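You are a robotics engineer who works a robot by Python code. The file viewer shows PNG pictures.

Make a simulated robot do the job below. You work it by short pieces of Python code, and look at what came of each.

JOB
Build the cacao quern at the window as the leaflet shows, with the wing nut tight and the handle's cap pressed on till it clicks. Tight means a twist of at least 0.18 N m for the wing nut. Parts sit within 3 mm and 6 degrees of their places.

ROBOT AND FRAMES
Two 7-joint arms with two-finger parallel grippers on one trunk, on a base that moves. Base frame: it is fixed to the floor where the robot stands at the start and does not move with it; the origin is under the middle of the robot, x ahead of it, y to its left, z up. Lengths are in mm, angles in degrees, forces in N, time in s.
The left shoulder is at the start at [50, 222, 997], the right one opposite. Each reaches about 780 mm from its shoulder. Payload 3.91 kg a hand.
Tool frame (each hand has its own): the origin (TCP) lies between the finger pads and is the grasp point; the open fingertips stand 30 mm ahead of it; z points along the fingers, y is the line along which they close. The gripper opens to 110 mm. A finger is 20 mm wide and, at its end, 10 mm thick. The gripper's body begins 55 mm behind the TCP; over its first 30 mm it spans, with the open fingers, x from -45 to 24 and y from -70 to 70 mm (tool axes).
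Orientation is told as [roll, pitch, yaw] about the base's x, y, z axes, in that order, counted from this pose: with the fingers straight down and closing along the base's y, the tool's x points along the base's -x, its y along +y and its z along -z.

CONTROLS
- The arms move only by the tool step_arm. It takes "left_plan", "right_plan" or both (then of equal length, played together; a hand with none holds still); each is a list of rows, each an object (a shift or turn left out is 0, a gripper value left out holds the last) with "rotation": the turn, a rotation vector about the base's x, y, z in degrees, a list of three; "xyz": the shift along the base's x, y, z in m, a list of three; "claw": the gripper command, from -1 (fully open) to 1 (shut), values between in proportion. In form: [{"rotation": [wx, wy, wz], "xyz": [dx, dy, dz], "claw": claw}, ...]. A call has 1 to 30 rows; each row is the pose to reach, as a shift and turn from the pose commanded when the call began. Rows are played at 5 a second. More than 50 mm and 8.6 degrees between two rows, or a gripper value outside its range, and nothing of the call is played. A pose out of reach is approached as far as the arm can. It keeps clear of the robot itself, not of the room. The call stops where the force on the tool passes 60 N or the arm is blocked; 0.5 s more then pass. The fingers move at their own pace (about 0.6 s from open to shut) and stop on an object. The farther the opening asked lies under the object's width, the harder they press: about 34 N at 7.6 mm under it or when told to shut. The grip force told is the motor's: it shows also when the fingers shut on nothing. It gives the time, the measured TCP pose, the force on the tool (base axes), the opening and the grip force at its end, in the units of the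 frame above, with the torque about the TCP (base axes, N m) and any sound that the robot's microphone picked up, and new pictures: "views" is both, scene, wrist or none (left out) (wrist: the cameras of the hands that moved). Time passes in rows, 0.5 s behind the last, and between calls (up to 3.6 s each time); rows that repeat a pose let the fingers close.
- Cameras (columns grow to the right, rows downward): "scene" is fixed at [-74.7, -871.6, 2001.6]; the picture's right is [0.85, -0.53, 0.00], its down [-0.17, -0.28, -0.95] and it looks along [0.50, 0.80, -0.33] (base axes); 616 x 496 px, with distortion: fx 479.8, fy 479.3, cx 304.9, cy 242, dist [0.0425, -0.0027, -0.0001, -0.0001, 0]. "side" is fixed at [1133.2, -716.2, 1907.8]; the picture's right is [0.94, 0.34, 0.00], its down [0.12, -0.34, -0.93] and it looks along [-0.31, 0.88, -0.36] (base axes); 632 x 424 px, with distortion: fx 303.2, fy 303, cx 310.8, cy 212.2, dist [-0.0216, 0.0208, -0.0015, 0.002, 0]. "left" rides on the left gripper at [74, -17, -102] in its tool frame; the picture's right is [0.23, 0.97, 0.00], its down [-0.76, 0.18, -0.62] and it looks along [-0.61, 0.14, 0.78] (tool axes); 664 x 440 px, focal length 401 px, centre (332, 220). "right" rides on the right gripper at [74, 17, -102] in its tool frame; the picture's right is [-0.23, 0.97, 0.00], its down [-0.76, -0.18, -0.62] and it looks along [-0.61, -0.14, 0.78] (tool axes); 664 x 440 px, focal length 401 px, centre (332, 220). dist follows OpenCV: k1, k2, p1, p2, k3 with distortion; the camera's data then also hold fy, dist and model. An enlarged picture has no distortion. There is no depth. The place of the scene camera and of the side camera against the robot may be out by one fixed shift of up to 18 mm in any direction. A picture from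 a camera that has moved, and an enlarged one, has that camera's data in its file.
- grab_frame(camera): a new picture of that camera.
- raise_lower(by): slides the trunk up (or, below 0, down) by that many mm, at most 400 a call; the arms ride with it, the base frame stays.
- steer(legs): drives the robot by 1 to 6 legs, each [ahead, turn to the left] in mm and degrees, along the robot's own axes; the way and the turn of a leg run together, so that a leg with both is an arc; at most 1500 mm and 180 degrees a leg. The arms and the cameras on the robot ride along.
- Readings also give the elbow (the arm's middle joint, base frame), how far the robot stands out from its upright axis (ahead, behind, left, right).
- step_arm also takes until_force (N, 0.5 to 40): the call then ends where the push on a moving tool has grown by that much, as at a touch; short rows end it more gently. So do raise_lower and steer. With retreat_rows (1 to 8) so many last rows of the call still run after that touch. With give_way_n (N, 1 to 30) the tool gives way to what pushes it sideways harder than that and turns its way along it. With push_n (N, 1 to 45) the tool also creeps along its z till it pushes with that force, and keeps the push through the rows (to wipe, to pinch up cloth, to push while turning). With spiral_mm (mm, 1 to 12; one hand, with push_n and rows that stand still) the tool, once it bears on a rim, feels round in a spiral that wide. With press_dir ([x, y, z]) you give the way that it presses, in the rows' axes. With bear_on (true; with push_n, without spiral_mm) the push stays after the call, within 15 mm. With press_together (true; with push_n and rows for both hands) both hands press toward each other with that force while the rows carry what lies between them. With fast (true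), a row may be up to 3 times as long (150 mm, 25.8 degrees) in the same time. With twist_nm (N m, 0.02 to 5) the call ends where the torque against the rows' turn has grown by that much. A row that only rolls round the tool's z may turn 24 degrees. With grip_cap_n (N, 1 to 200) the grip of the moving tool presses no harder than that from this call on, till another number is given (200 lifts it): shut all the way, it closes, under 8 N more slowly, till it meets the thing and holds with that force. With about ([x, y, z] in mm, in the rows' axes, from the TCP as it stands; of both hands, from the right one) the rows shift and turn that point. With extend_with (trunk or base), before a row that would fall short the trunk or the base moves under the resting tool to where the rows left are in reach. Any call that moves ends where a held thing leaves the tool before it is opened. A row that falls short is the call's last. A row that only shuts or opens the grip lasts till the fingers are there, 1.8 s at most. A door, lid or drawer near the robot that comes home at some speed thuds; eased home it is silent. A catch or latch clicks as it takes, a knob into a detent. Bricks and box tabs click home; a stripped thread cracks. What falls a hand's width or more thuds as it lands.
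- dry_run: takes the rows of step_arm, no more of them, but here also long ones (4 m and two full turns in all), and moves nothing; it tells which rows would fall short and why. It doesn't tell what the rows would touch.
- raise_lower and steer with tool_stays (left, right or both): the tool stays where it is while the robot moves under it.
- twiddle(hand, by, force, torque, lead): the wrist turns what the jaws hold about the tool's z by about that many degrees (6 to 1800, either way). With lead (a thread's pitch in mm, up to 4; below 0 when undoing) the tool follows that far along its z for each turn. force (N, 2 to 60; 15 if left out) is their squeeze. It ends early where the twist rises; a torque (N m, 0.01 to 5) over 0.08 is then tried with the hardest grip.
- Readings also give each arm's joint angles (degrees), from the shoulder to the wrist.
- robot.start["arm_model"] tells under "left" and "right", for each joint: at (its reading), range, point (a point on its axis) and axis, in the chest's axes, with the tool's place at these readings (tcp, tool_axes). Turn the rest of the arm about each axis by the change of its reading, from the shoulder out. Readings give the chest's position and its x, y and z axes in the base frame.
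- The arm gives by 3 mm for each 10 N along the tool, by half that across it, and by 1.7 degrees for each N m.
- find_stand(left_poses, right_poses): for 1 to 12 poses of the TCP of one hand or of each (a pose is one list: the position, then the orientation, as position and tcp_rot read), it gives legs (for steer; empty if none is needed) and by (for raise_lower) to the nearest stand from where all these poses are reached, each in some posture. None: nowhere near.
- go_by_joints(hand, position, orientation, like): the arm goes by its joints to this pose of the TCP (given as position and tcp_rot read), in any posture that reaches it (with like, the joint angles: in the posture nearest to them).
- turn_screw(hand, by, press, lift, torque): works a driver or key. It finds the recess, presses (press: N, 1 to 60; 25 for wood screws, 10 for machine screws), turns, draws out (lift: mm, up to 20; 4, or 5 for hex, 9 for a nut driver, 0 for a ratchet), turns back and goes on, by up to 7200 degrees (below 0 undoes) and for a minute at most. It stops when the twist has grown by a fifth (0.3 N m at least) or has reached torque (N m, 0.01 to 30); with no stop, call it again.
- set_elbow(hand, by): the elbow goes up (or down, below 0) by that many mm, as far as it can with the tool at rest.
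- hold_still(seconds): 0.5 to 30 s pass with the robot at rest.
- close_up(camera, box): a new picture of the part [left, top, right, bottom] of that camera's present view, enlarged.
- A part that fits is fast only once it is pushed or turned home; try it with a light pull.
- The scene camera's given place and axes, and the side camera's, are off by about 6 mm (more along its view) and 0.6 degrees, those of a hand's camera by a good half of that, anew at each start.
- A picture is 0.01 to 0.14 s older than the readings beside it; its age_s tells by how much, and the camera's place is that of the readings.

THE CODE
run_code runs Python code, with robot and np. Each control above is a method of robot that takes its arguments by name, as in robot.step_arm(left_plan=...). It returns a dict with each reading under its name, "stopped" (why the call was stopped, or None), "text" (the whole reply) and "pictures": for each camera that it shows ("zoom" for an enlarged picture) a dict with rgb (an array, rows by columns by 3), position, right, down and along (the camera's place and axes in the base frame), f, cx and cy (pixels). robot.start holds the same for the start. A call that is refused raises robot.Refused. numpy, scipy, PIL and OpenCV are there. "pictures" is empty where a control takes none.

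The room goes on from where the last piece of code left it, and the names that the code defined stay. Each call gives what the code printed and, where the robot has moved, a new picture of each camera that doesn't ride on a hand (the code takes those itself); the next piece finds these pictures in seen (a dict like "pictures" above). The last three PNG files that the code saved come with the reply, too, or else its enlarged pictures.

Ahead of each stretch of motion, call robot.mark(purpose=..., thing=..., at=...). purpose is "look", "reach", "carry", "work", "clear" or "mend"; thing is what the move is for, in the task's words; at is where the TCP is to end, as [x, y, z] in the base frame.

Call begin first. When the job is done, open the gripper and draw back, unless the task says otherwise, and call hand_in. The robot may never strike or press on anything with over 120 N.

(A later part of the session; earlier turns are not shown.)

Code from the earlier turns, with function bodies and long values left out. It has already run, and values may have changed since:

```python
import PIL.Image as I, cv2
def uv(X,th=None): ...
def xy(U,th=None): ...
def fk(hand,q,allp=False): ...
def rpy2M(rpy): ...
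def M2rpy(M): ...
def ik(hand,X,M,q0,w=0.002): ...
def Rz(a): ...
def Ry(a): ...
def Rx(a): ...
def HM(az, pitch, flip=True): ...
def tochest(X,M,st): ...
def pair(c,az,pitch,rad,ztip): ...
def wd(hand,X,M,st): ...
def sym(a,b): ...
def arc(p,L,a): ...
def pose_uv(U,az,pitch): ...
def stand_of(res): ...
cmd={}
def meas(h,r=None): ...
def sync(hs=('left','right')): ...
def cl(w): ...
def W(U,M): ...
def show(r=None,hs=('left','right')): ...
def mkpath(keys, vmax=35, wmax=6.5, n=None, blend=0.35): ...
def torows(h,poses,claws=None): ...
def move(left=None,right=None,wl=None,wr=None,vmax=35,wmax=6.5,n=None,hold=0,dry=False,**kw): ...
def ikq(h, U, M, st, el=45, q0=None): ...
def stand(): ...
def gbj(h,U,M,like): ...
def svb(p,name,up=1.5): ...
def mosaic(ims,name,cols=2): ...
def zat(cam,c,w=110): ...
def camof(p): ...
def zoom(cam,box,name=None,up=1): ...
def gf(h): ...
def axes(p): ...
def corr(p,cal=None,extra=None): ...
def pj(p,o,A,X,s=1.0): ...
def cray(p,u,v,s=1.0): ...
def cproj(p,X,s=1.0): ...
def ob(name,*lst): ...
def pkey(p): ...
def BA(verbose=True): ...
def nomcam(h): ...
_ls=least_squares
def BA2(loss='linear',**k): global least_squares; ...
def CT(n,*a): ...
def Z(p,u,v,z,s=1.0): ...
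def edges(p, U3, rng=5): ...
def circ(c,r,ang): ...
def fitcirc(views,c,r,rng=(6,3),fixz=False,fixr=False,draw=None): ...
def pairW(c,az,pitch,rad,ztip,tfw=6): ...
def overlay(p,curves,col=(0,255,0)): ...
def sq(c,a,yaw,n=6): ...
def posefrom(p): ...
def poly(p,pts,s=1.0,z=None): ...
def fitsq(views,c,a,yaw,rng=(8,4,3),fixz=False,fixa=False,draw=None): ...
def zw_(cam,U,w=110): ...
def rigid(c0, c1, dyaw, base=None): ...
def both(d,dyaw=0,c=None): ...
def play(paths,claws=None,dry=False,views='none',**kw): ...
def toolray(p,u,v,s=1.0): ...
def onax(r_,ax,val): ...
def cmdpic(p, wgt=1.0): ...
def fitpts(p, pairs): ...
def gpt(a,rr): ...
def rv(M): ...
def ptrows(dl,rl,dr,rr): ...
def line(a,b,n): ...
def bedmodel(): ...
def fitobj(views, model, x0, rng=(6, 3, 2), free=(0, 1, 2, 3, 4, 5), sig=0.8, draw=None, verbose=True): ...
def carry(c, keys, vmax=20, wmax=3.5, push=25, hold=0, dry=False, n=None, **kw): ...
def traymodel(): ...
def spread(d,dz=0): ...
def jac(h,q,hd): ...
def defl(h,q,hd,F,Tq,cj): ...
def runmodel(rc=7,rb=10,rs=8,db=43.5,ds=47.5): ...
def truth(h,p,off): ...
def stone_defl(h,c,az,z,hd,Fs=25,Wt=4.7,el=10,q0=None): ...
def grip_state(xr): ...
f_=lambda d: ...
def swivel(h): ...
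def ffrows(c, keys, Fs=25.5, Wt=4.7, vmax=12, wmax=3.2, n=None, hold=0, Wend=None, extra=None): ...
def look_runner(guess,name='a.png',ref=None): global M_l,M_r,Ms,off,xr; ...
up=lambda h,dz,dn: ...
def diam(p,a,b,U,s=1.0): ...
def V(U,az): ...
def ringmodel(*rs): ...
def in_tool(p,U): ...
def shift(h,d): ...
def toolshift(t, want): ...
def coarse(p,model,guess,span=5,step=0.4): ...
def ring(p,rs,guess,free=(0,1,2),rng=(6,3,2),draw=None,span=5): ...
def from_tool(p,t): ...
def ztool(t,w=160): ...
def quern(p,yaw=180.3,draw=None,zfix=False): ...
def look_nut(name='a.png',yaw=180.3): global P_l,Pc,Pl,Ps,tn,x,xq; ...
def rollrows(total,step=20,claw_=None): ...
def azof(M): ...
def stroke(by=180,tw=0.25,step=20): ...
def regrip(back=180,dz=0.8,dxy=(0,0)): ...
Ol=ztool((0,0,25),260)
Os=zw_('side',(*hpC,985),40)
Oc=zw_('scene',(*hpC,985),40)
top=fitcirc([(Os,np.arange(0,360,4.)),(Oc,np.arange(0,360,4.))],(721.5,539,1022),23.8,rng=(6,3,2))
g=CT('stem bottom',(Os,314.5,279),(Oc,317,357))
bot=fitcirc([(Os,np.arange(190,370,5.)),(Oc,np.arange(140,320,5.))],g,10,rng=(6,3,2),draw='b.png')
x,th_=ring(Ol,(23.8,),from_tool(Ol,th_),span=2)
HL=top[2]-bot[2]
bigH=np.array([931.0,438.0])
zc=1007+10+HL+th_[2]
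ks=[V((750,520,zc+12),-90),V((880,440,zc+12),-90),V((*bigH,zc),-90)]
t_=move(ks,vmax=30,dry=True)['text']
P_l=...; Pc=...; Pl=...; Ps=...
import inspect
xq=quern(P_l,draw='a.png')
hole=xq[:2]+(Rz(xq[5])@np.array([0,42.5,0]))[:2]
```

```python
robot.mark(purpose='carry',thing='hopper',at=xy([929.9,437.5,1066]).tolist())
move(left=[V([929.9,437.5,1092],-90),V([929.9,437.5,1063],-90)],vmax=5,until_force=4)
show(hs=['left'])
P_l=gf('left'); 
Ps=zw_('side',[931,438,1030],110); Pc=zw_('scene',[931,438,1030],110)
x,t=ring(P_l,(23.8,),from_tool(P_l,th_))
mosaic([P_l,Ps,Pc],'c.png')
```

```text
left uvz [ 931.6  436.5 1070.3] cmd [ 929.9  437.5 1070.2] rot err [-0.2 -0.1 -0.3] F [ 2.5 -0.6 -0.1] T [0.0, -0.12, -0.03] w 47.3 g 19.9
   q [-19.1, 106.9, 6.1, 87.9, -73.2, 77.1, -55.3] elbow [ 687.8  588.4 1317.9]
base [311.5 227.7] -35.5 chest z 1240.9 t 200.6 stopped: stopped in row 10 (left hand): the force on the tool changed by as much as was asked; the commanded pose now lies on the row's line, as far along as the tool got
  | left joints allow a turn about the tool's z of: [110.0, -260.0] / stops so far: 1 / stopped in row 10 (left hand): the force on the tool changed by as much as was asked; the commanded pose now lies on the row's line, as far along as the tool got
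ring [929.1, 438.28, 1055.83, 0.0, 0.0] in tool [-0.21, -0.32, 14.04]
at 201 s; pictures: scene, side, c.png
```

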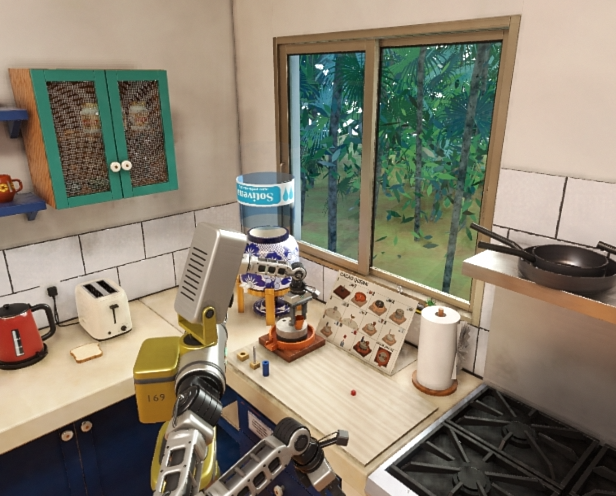

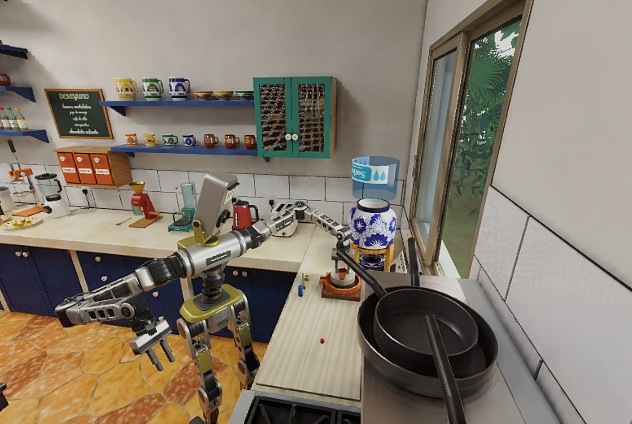

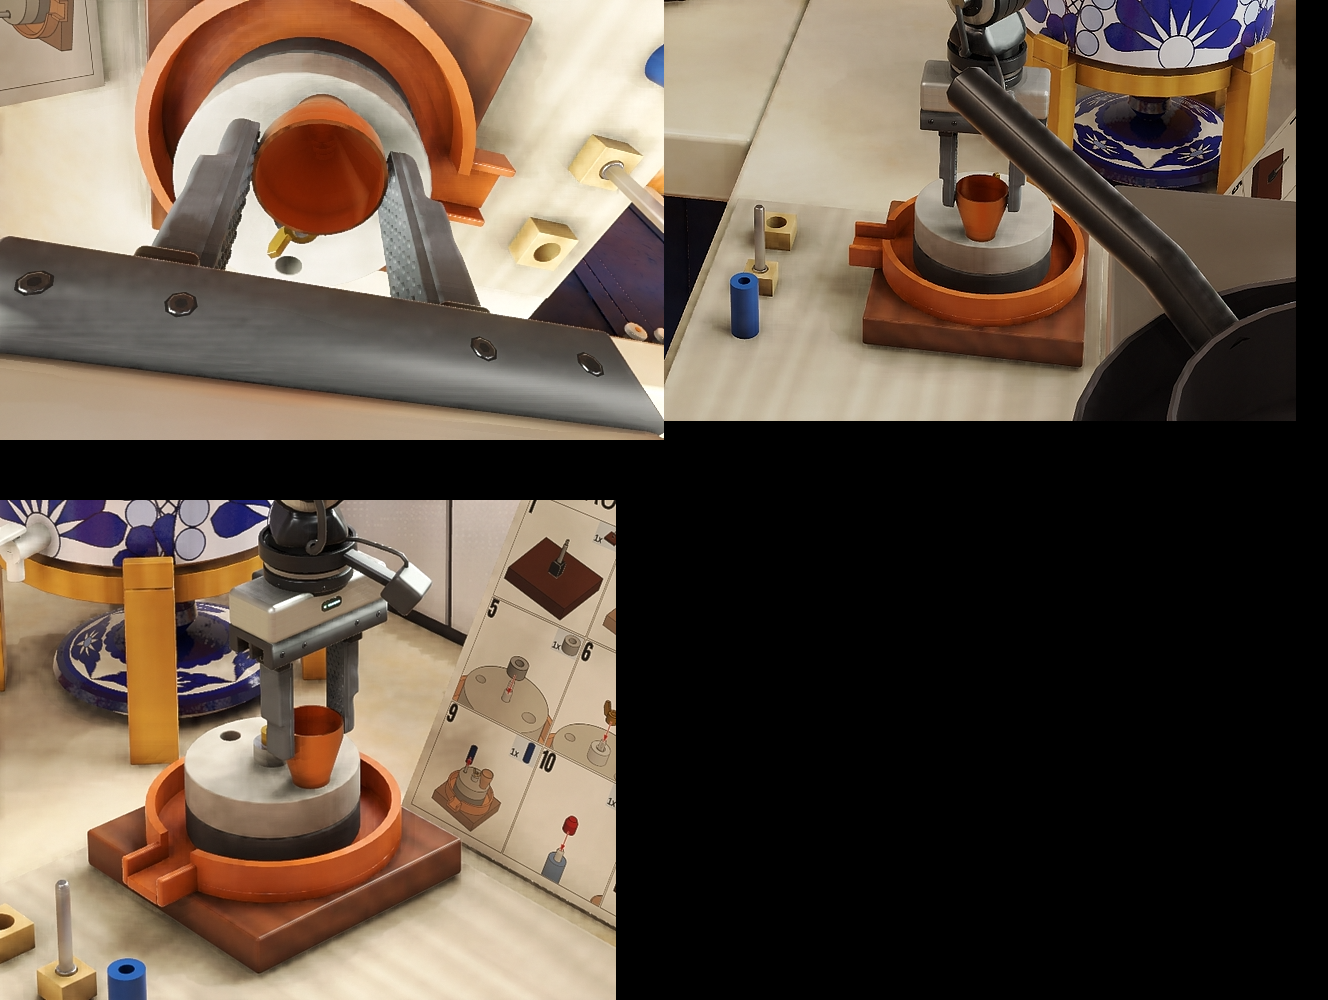

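```python
Ps=zw_('side',[931,438,1020],50); Pc=zw_('scene',[931,438,1020],60)
Ps2=zw_('side',[719.6,459.8,960],55); Pc2=zw_('scene',[719.6,459.8,960],80)
mosaic([Ps,Pc,Ps2,Pc2],'c.png')
print(move(left=[V([929.9,437.5,1112],-90),V([850,445,1112],-90),V([719.6,459.8,1075],-90),V([719.6,459.8,990],-90)],dry=True)['text'])
```

```text
every row is in reach
at 201 s; pictures: scene, side, c.png
```

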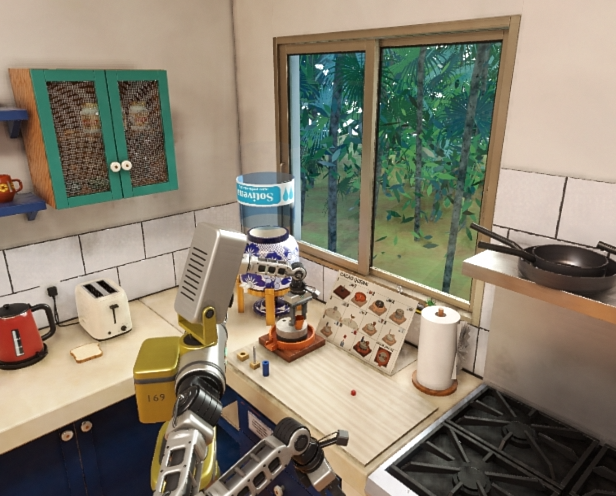

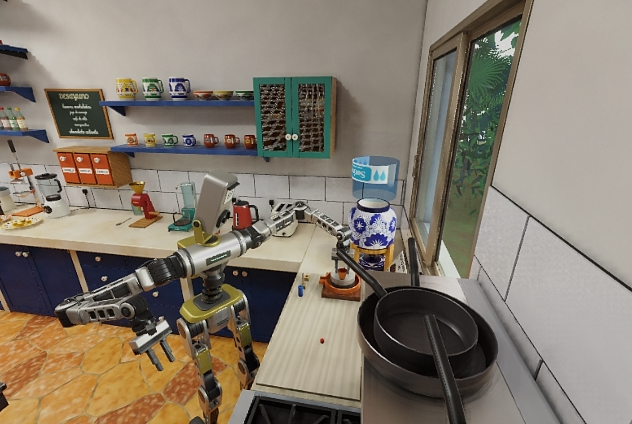

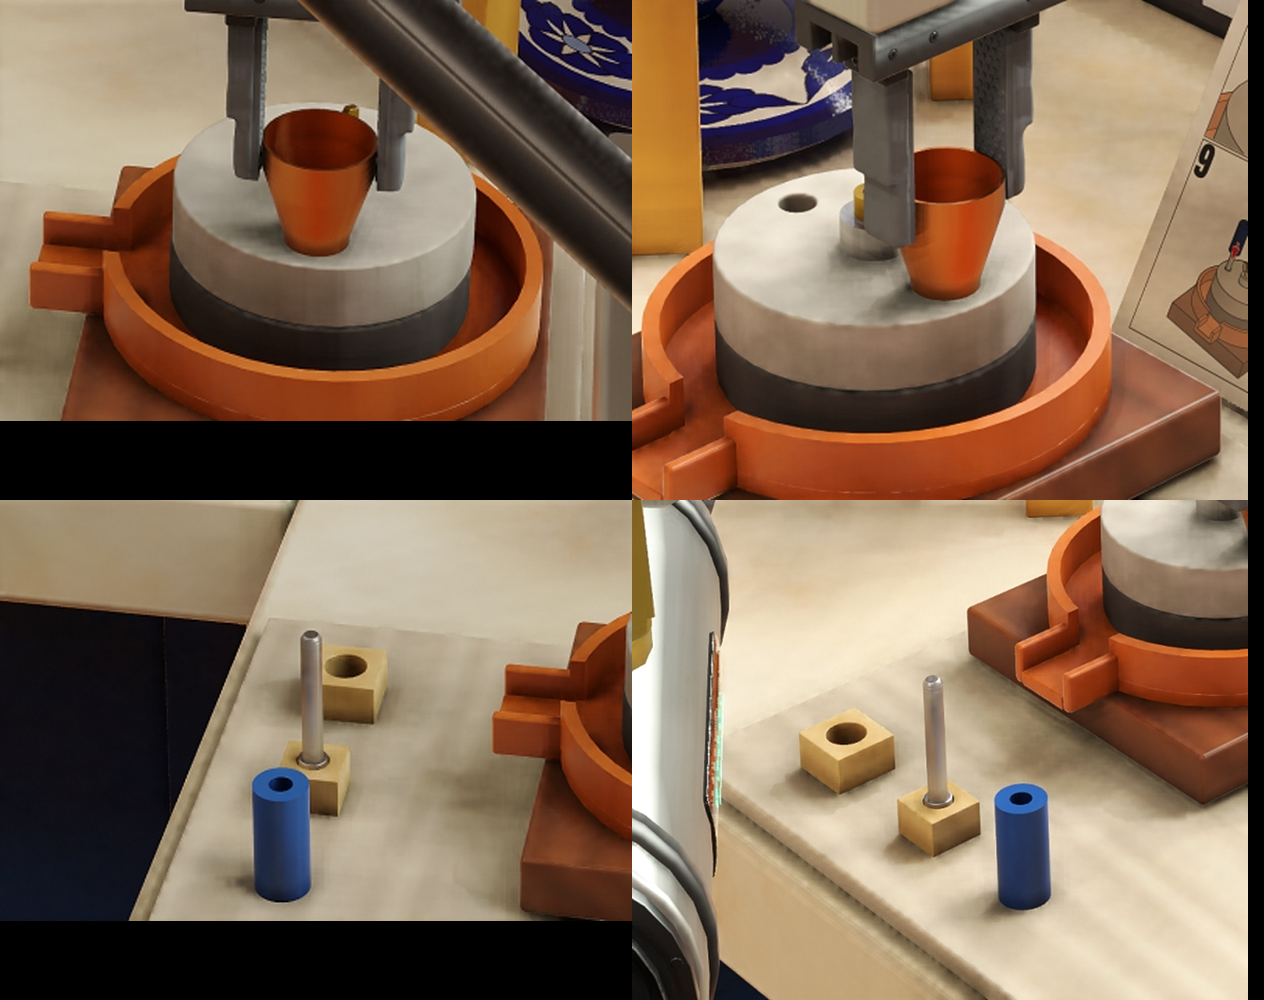

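```python
robot.mark(purpose='clear',thing='hopper',at=xy([929.9,437.5,1105]).tolist())
move(left=V([930.3,437.5,1069.5],-90),wl=64,n=2)
show(hs=['left'])
robot.mark(purpose='reach',thing='steel pin',at=xy([719.6,459.8,1045]).tolist())
keys={'left':[cmd['left'],V([930.3,437.5,1112],-90),V([850,446,1112],-90),V([725,459.8,1075],-90),V([719.6,459.8,1045],-90)]}
pth=mkpath(keys,32,6.5)
cw=[cl(64) if uv(p[0])[0]>880 else cl(40) for p in pth['left']]
print([np.round(uv(p[0])).tolist() for p in pth['left']])
```

```text
left uvz [ 931.2  436.6 1069.9] cmd [ 930.3  437.5 1069.5] rot err [-0.2 -0.  -0.3] F [-0.1  1.1 -0.1] T [0.01, -0.01, 0.0] w 64.6 g 0.1
   q [-19.2, 106.9, 6.1, 87.9, -73.2, 77.1, -55.3] elbow [ 687.8  588.4 1317.9]
base [311.4 227.7] -35.5 chest z 1241.0 t 201.5 stopped: None
  | left joints allow a turn about the tool's z of: [110.0, -260.0] / stops so far: 1
[[930.0, 438.0, 1083.0], [925.0, 438.0, 1104.0], [904.0, 440.0, 1112.0], [875.0, 443.0, 1112.0], [846.0, 446.0, 1109.0], [818.0, 450.0, 1102.0], [790.0, 453.0, 1094.0], [762.0, 456.0, 1086.0], [736.0, 458.0, 1076.0], [722.0, 460.0, 1058.0], [720.0, 460.0, 1045.0]]
at 201 s; pictures: scene, side
```

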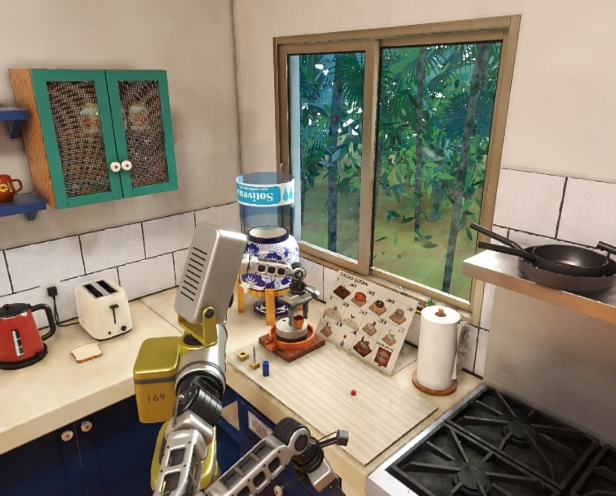

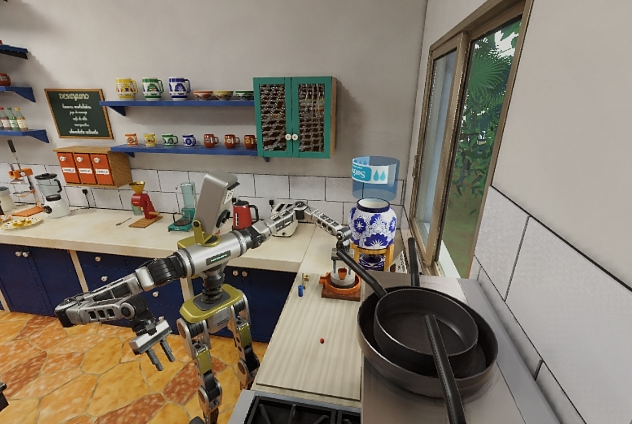

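```python
play(pth,{'left':cw},grip_cap_n=200)
show(hs=['left'])
P_l=gf('left'); Pl=zw_('left',[719.6,459.8,985],220)
Ps=zw_('side',[719.6,459.8,1000],55); Pc=zw_('scene',[719.6,459.8,1000],80)
mosaic([P_l,Pl,Ps,Pc],'c.png')
```

```text
left uvz [ 719.   459.7 1043.2] cmd [ 719.6  459.8 1045. ] rot err [ 0.  -0.2 -0.2] F [-0.2  0.7  0.2] T [0.02, 0.02, -0.02] w 40.5 g 0.1
   q [35.3, 129.7, -59.8, 138.0, -79.0, 56.1, -40.5] elbow [ 545.9  631.4 1392.7]
base [311.4 227.7] -35.5 chest z 1241.0 t 204.2 stopped: None
  | left joints allow a turn about the tool's z of: [130.0, -230.0] / stops so far: 1
at 204 s; pictures: scene, side, c.png
```

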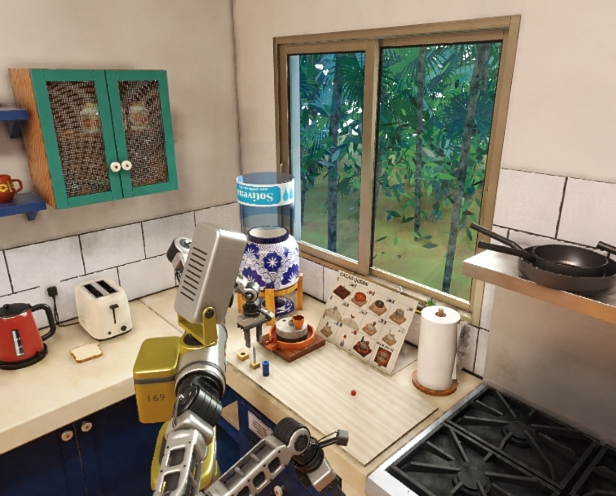

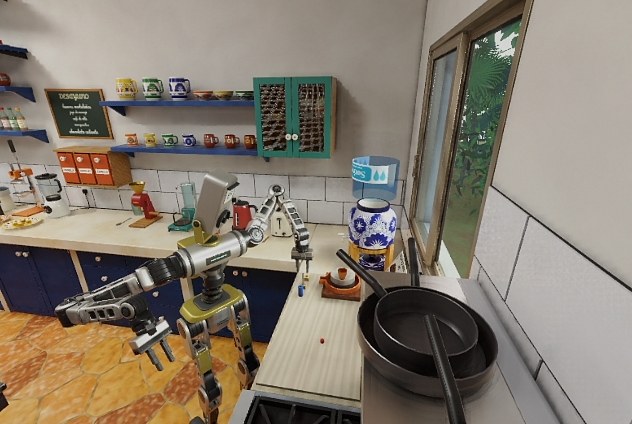

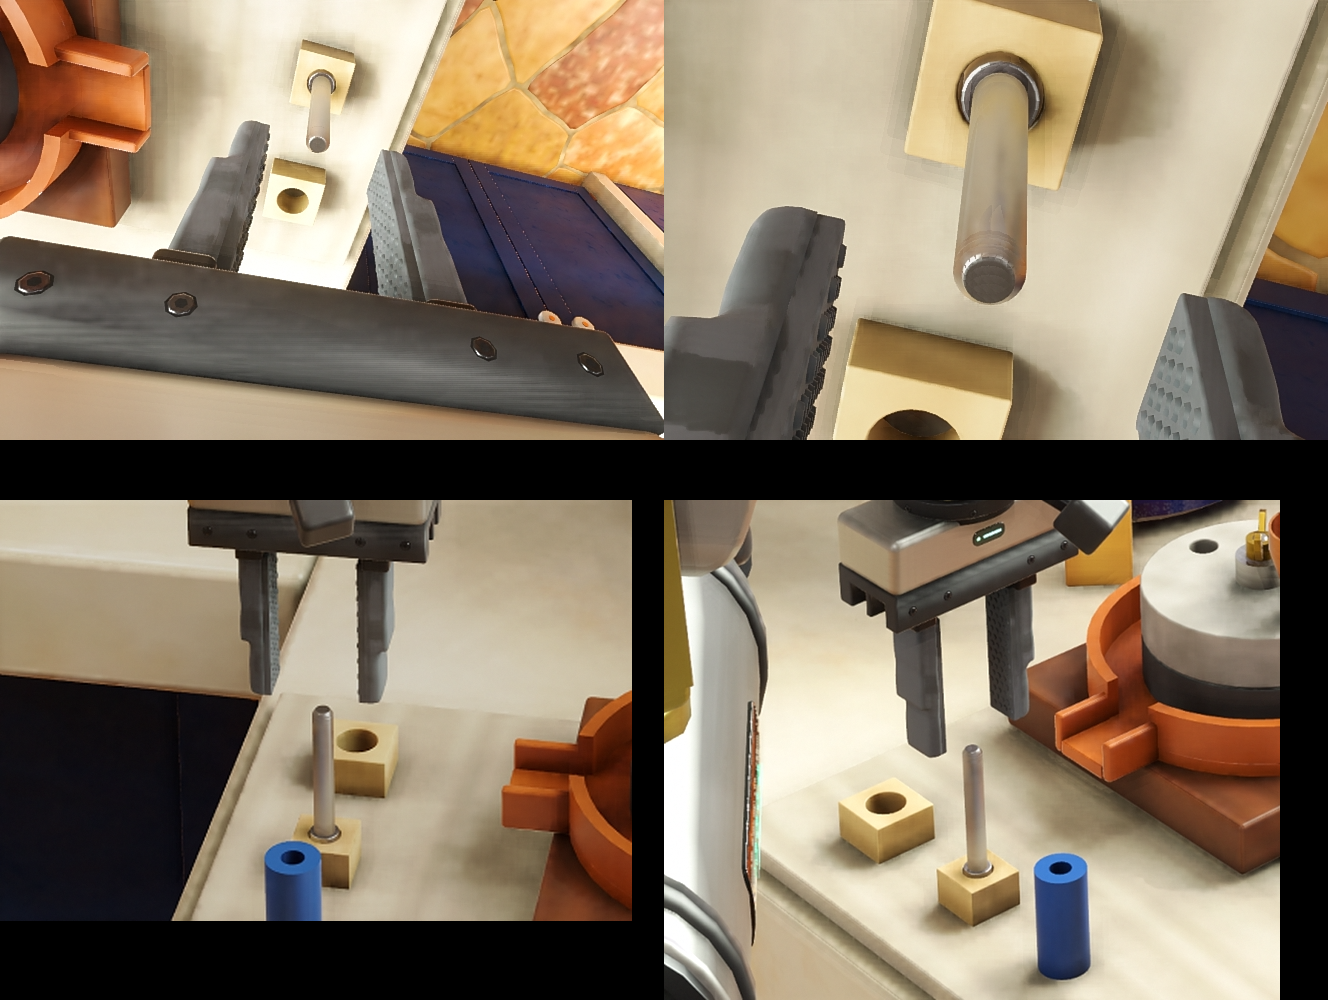

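```python
top=CT('pin top',(Pl,325.5,280),(Ps,323,209),(Pc,309,248))
top2=CT('pin top (fixed)',(Ps,323,209),(Pc,309,248))
for z in (1000,1001,1002): print(z,Z(Pl,325.5,280,z),in_tool(Pl,Z(Pl,325.5,280,z)))
print('foot',Z(Pl,337,92,931),in_tool(Pl,Z(Pl,337,92,931)))
print('hand pose from pic',uv(posefrom(Pl)[0]))
print('foot dia',diam(Pl,(295,92),(380,95),[719.6,459.8,931]),'shank',diam(Pl,(290,262),(362,268),[719.6,459.8,996]))
Pz=zw_('left',[719.6,459.8,965],130)
I.fromarray(np.asarray(Pz['rgb']).astype(np.uint8)).resize((1328,880),I.LANCZOS).save('a.png')
```

```text
pin top [ 720.3  460.4 1000.9] [0.9 0.4 0.7]
pin top (fixed) [ 720.4  459.4 1001.2] [0.1 0.1]
1000 [ 719.7  461.7 1000. ] [-1.6 -1.4 44.1]
1001 [ 719.8  461.2 1001. ] [-1.1 -1.5 43.1]
1002 [ 719.9  460.7 1002. ] [-0.6 -1.6 42.1]
foot [719.8 460.3 931. ] [ -0.3  -1.4 113.1]
hand pose from pic [ 718.2  460.1 1044.1]
foot dia 15.3012187765647 shank 9.94581188851656
at 204 s; pictures: a.png
```

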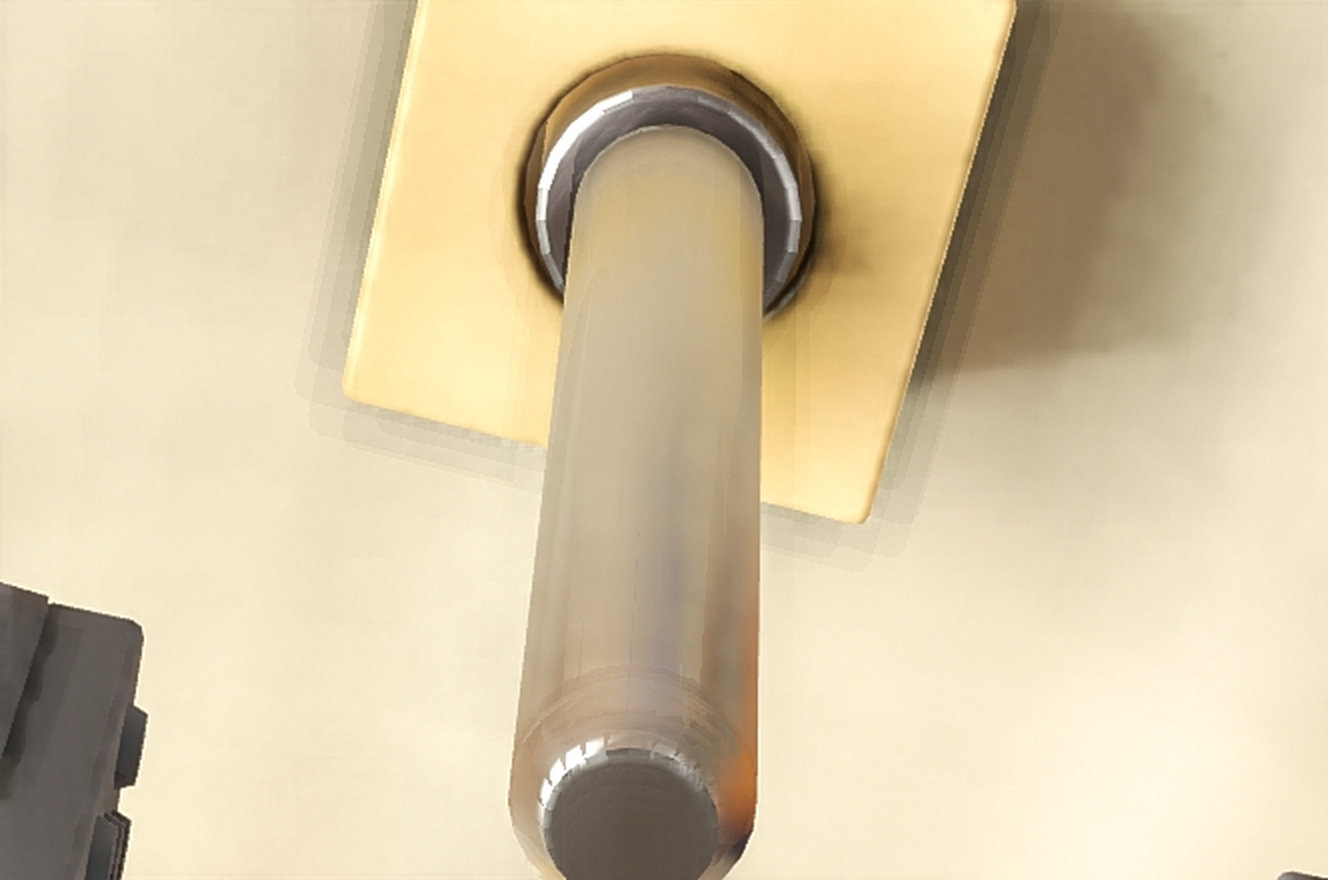

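```python
d=uv(toolshift([-0.7,-1.45,0],[0,0,0])); print(d)
U=np.array([719.6,459.8,992.])+[d[0],d[1],0]
robot.mark(purpose='reach',thing='steel pin',at=xy(U).tolist())
move(left=V(U,-90),wl=26,vmax=18)
show(hs=['left'])
P_l=gf('left'); Pl=ztool([0,0,25],260)
Ps=zw_('side',[719.6,459.8,970],55); Pc=zw_('scene',[719.6,459.8,970],80)
for p in (P_l,Pl):
    im=np.asarray(p['rgb']).astype(np.uint8).copy()
    for z in range(-10,81,10):
        q=cproj(p,xy(from_tool(p,[0,0,z]))); cv2.circle(im,(int(round(q[0])),int(round(q[1]))),1,(0,255,0),-1)
    p['dr']={'rgb':im}
mosaic([P_l['dr'],Pl['dr'],Ps,Pc],'c.png')
```

```text
[1.4 0.7 0. ]
left uvz [721.2 460.8 990.2] cmd [721.1 460.5 992. ] rot err [ 0.1 -0.1 -0.1] F [-0.3 -0.2  0. ] T [-0.02, 0.06, 0.02] w 26.3 g 0.0
   q [30.1, 122.1, -65.5, 135.9, -90.8, 49.5, -33.6] elbow [ 584.1  629.2 1366.8]
base [311.5 227.7] -35.5 chest z 1241.0 t 205.6 stopped: None
  | left joints allow a turn about the tool's z of: [130.0, -200.0] / stops so far: 1
at 206 s; pictures: scene, side, c.png
```

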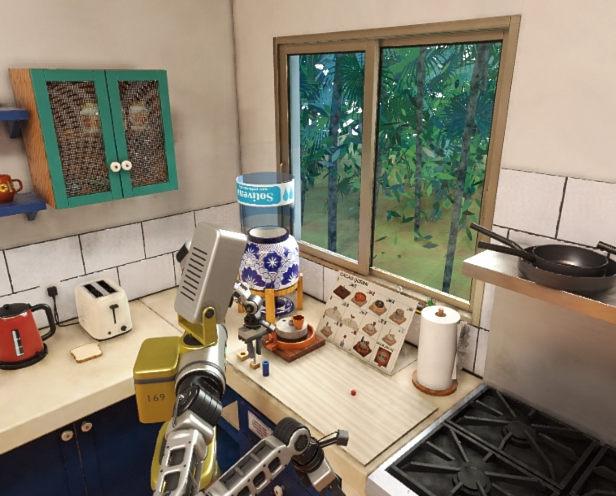

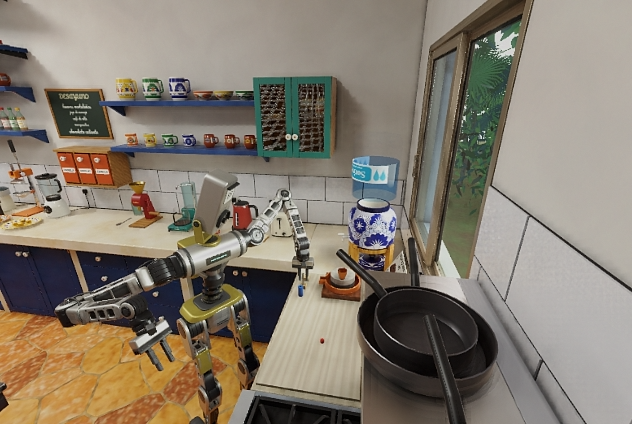

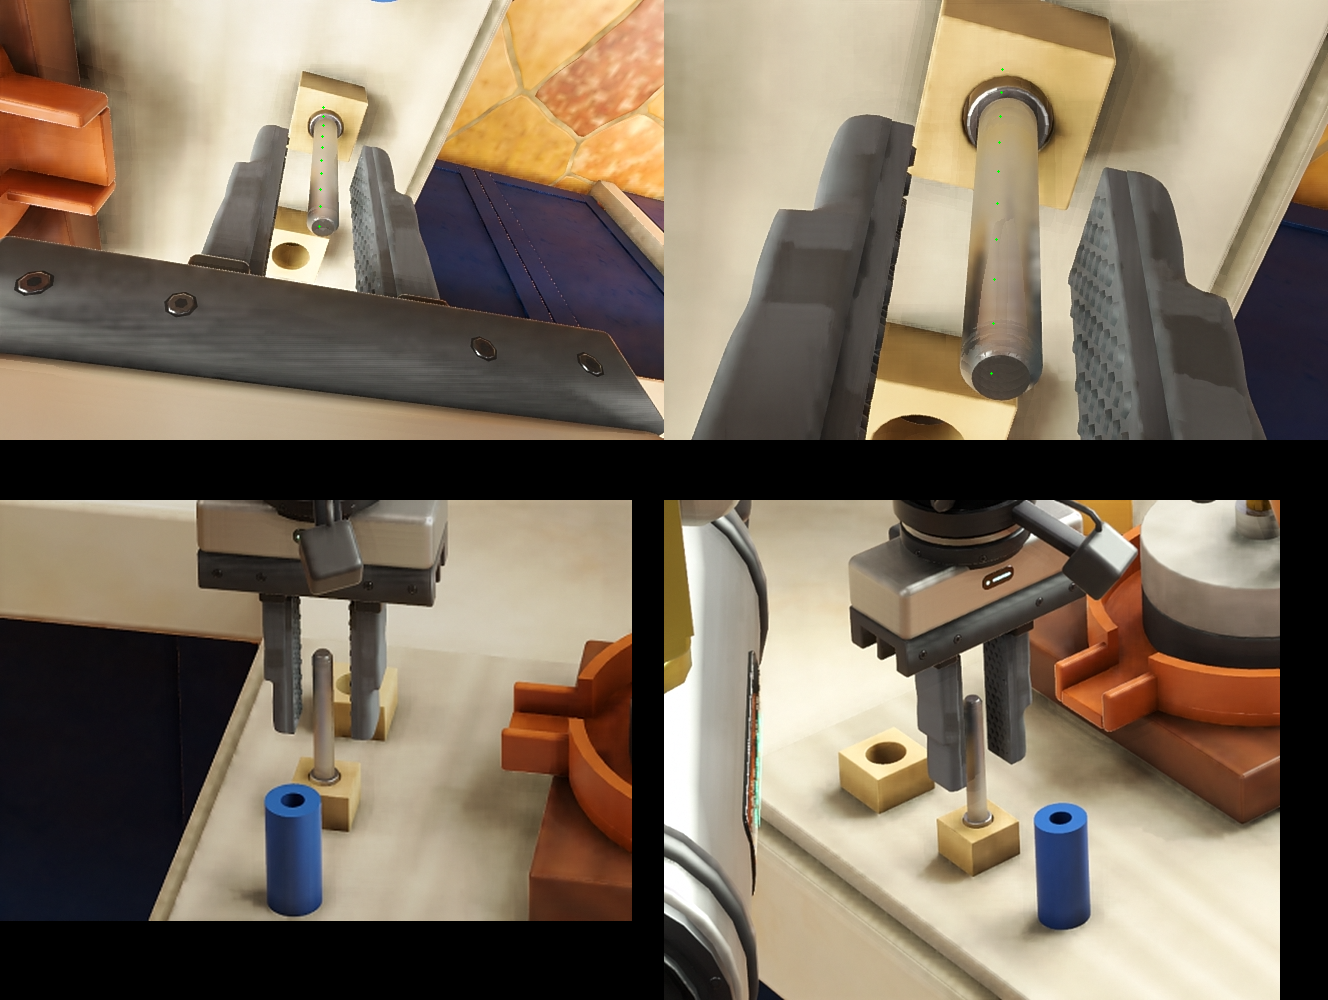

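```python
t=in_tool(Pl,Z(Pl,336,376,1001)); print('top in tool',t)
d=uv(toolshift([0,t[1],0],[0,0,0])); U=uv(cmd['left'][0])+[d[0],d[1],0]; print(U)
move(left=V(U,-90),wl=0,n=1,hold=2)
show(hs=['left'])
robot.mark(purpose='carry',thing='steel pin',at=xy([930.4,526.6,1100]).tolist())
move(left=V(U+[0,0,35],-90),vmax=12)
show(hs=['left'])
P_l=gf('left'); Pl=ztool([0,0,30],260)
Ps=zw_('side',[719.6,459.8,970],55); Pc=zw_('scene',[719.6,459.8,970],80)
for p in (P_l,Pl):
    im=np.asarray(p['rgb']).astype(np.uint8).copy()
    for z in range(-10,81,10):
        q=cproj(p,xy(from_tool(p,[0,0,z]))); cv2.circle(im,(int(round(q[0])),int(round(q[1]))),1,(0,255,0),-1)
    p['dr']={'rgb':im}
mosaic([P_l['dr'],Pl['dr'],Ps,Pc],'c.png')
```

```text
top in tool [  1.5   0.8 -12. ]
[720.2 460.5 992. ]
left uvz [720.1 459.9 991.8] cmd [720.2 460.5 992. ] rot err [ 0.1 -0.1 -0.1] F [ 0.3 -0.4 -0.1] T [0.0, 0.0, 0.02] w 9.1 g 33.9
   q [30.2, 122.4, -65.5, 136.2, -90.8, 49.5, -33.6] elbow [ 581.8  630.  1367.1]
base [311.5 227.7] -35.5 chest z 1241.0 t 206.6 stopped: None
  | left joints allow a turn about the tool's z of: [130.0, -200.0] / stops so far: 1
left uvz [ 721.2  459.  1025.8] cmd [ 720.2  460.5 1027. ] rot err [ 0.1 -0.1 -0.2] F [-0.5 -0.2 -0.3] T [0.0, 0.01, 0.04] w 9.1 g 34.2
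   q [33.1, 127.5, -61.5, 137.4, -82.5, 53.6, -38.5] elbow [ 557.9  629.8 1381.6]
base [311.5 227.7] -35.5 chest z 1241.0 t 208.1 stopped: None
  | left joints allow a turn about the tool's z of: [130.0, -230.0] / stops so far: 1
at 208 s; pictures: scene, side, c.png
```

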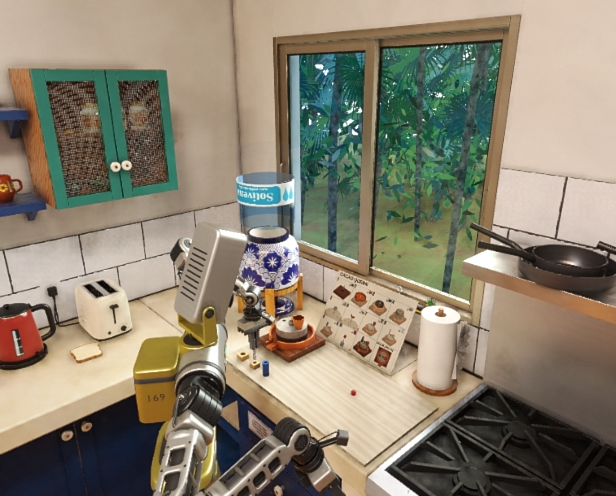

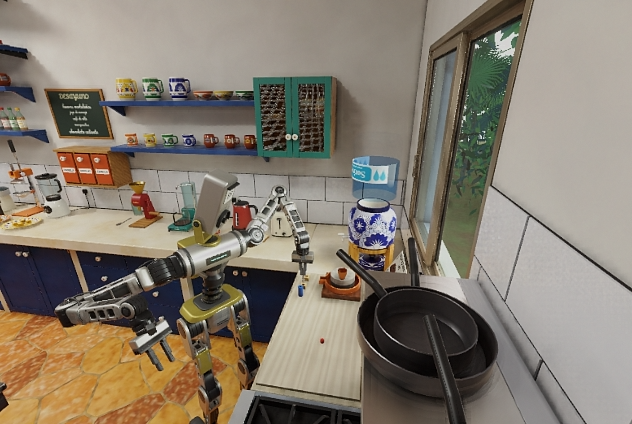

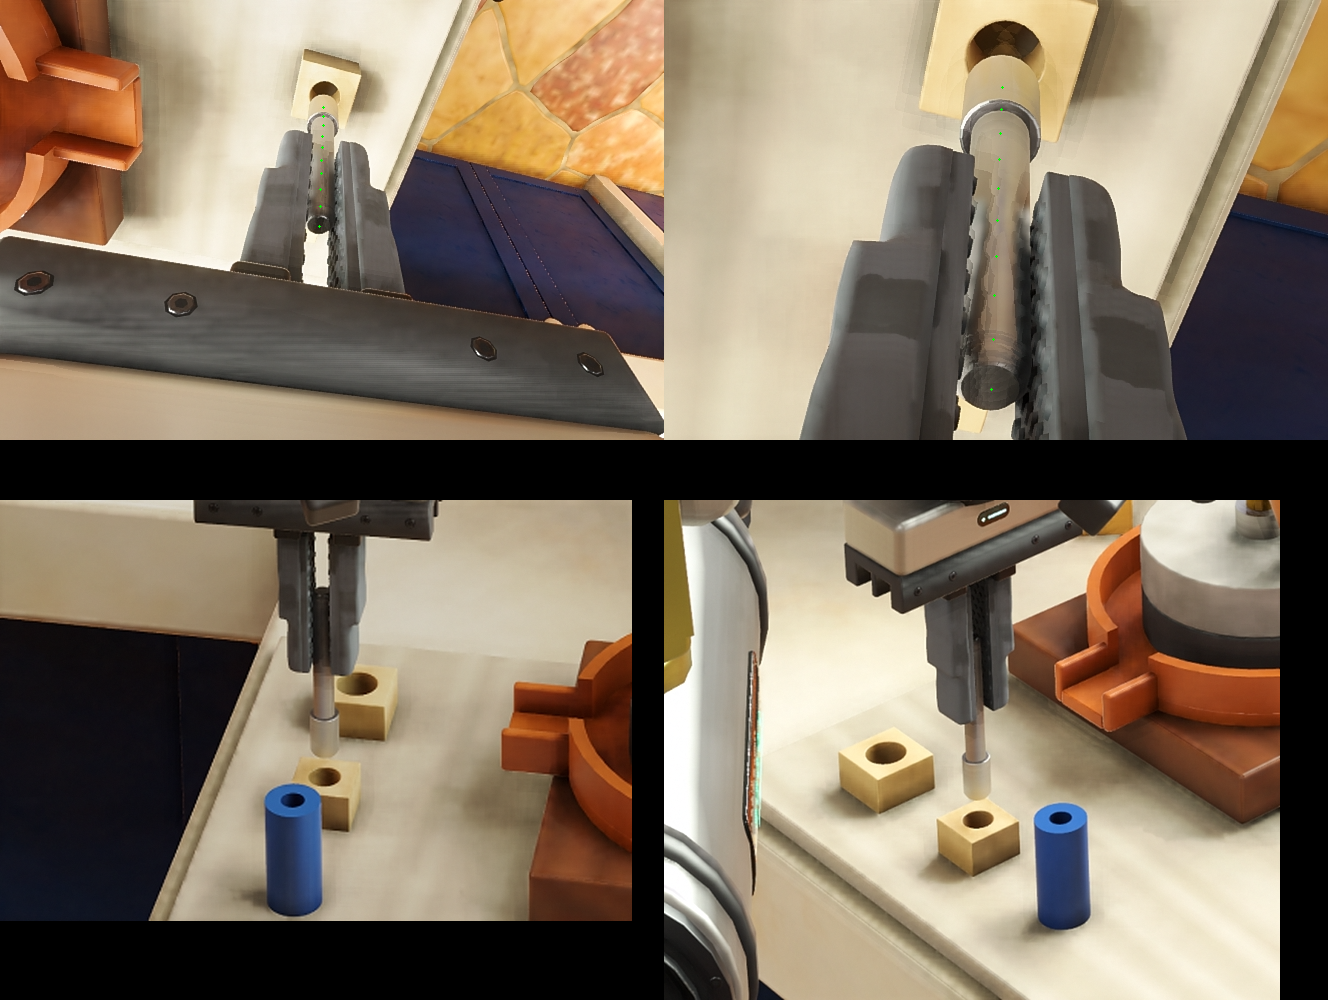

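```python
path=[V([735,466,1085],-90),V([830,508,1118],-90),V([922,526,1112],-90),V([929.6,526.6,1095],-90)]
print(move(left=path,dry=True)['text'])
move(left=path,vmax=30)
show(hs=['left'])
P_l=gf('left'); Pl=ztool([0,0,75],130)
Ps=zw_('side',[930.4,526.6,1025],50); Pc=zw_('scene',[930.4,526.6,1025],60)
mosaic([P_l,Pl,Ps,Pc],'c.png')
```

```text
every row is in reach
left uvz [ 929.3  525.9 1095.6] cmd [ 929.6  526.6 1095. ] rot err [ 0.1 -0.1 -0.1] F [ 0.  -0.5  0.4] T [-0.04, 0.01, -0.03] w 9.1 g 34.1
   q [14.9, 102.9, -21.5, 81.4, -76.8, 85.7, -67.8] elbow [ 656.2  616.5 1301.6]
base [311.4 227.7] -35.5 chest z 1241.0 t 210.8 stopped: None
  | left joints allow a turn about the tool's z of: [100.0, -280.0] / stops so far: 1
at 211 s; pictures: scene, side, c.png
```

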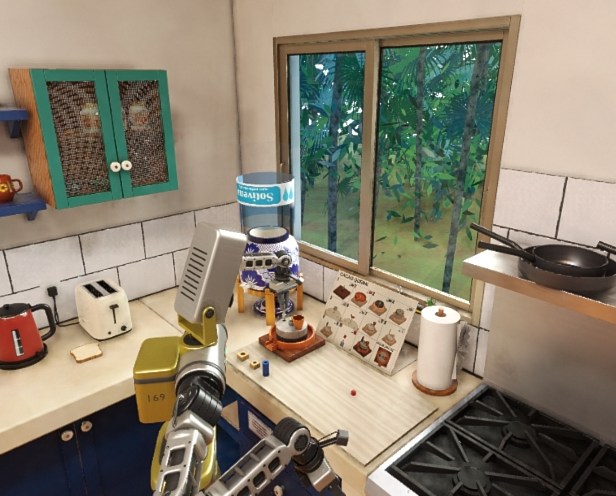

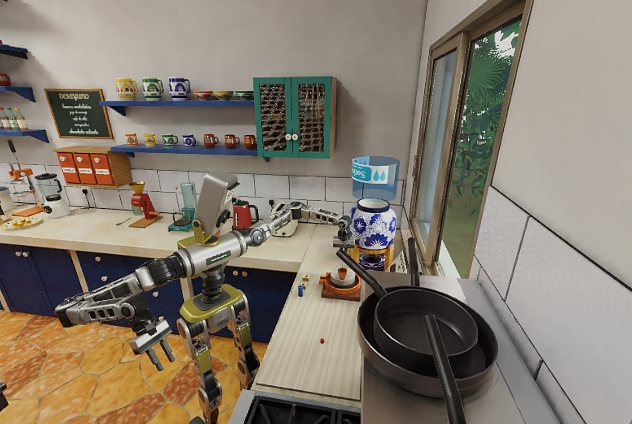

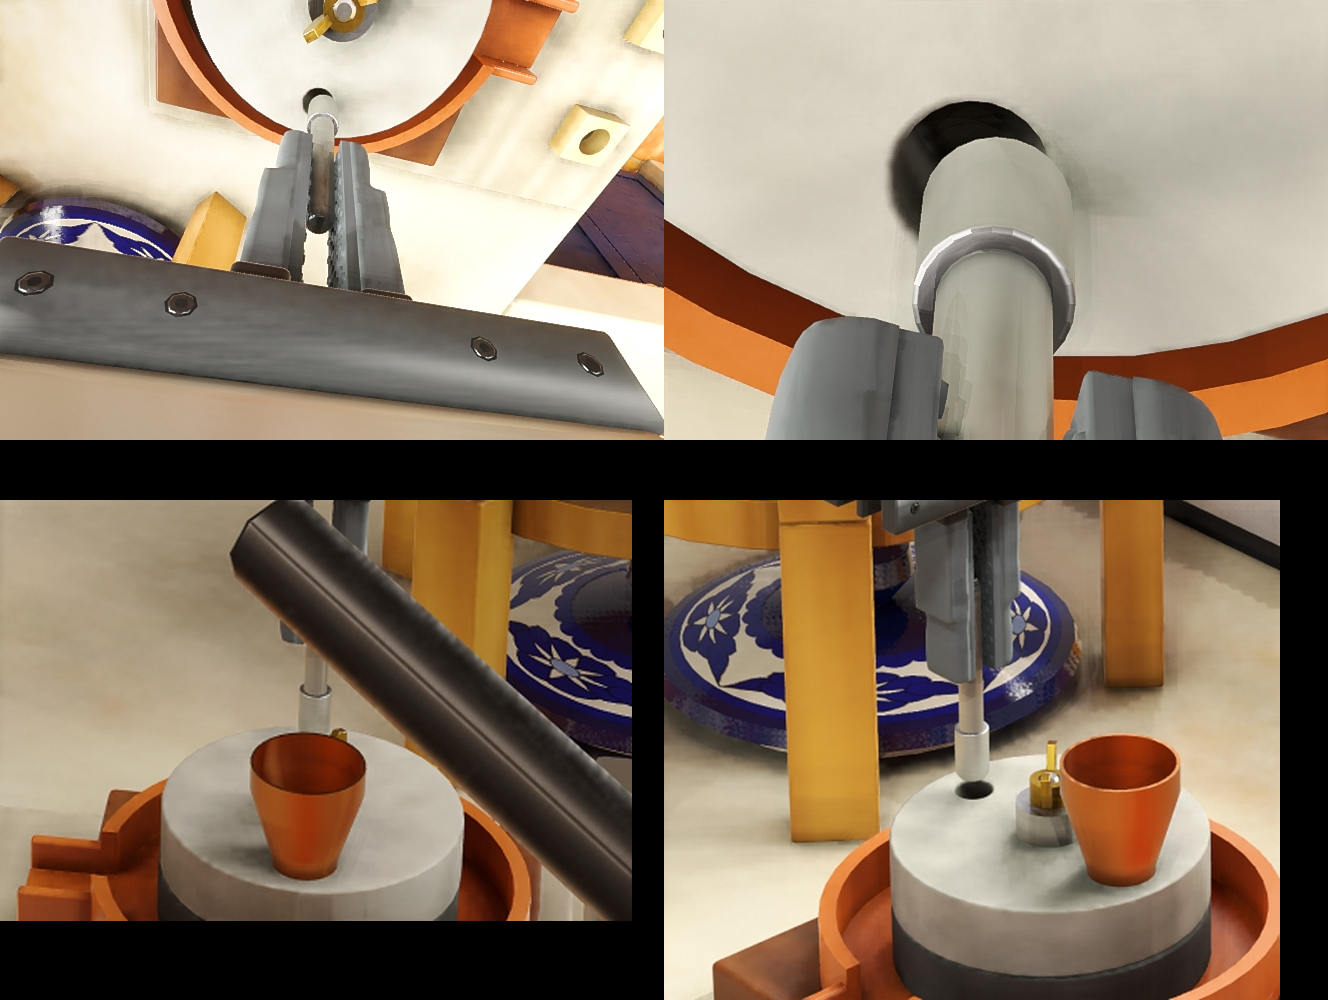

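```python
xq=quern(P_l,draw='a.png')
print('small by runner', xq[:2]+(Rz(xq[5])@np.array([0,-46.3,0]))[:2])
# hole rim points by hand + fit
def fitpts(p,pts,z,r=None):
    P=np.array([Z(p,a,b,z)[:2] for a,b in pts])
    def f(x): return np.linalg.norm(P-x[:2],axis=1)-(x[2] if r is None else r)
    s=_ls(f,np.r_[P.mean(0)+[0,3],7.]); return s.x,np.round(s.fun,2)
Pc2=zw_('scene',[930.4,526.6,1015],22)
I.fromarray(np.asarray(Pl['rgb']).astype(np.uint8)).resize((1328,880),I.LANCZOS).save('b.png')
I.fromarray(np.asarray(Pc2['rgb']).astype(np.uint8)).save('c.png')
print(uv(posefrom(Pl)[0]), uv(posefrom(P_l)[0]))
```

```text
runner [931.8, 480.93, 1005.65, 0.0, 0.0, 179.77]
small by runner [932.  527.2]
[ 929.3  525.2 1095. ] [ 929.3  525.2 1095. ]
at 211 s; pictures: a.png, b.png, c.png
```

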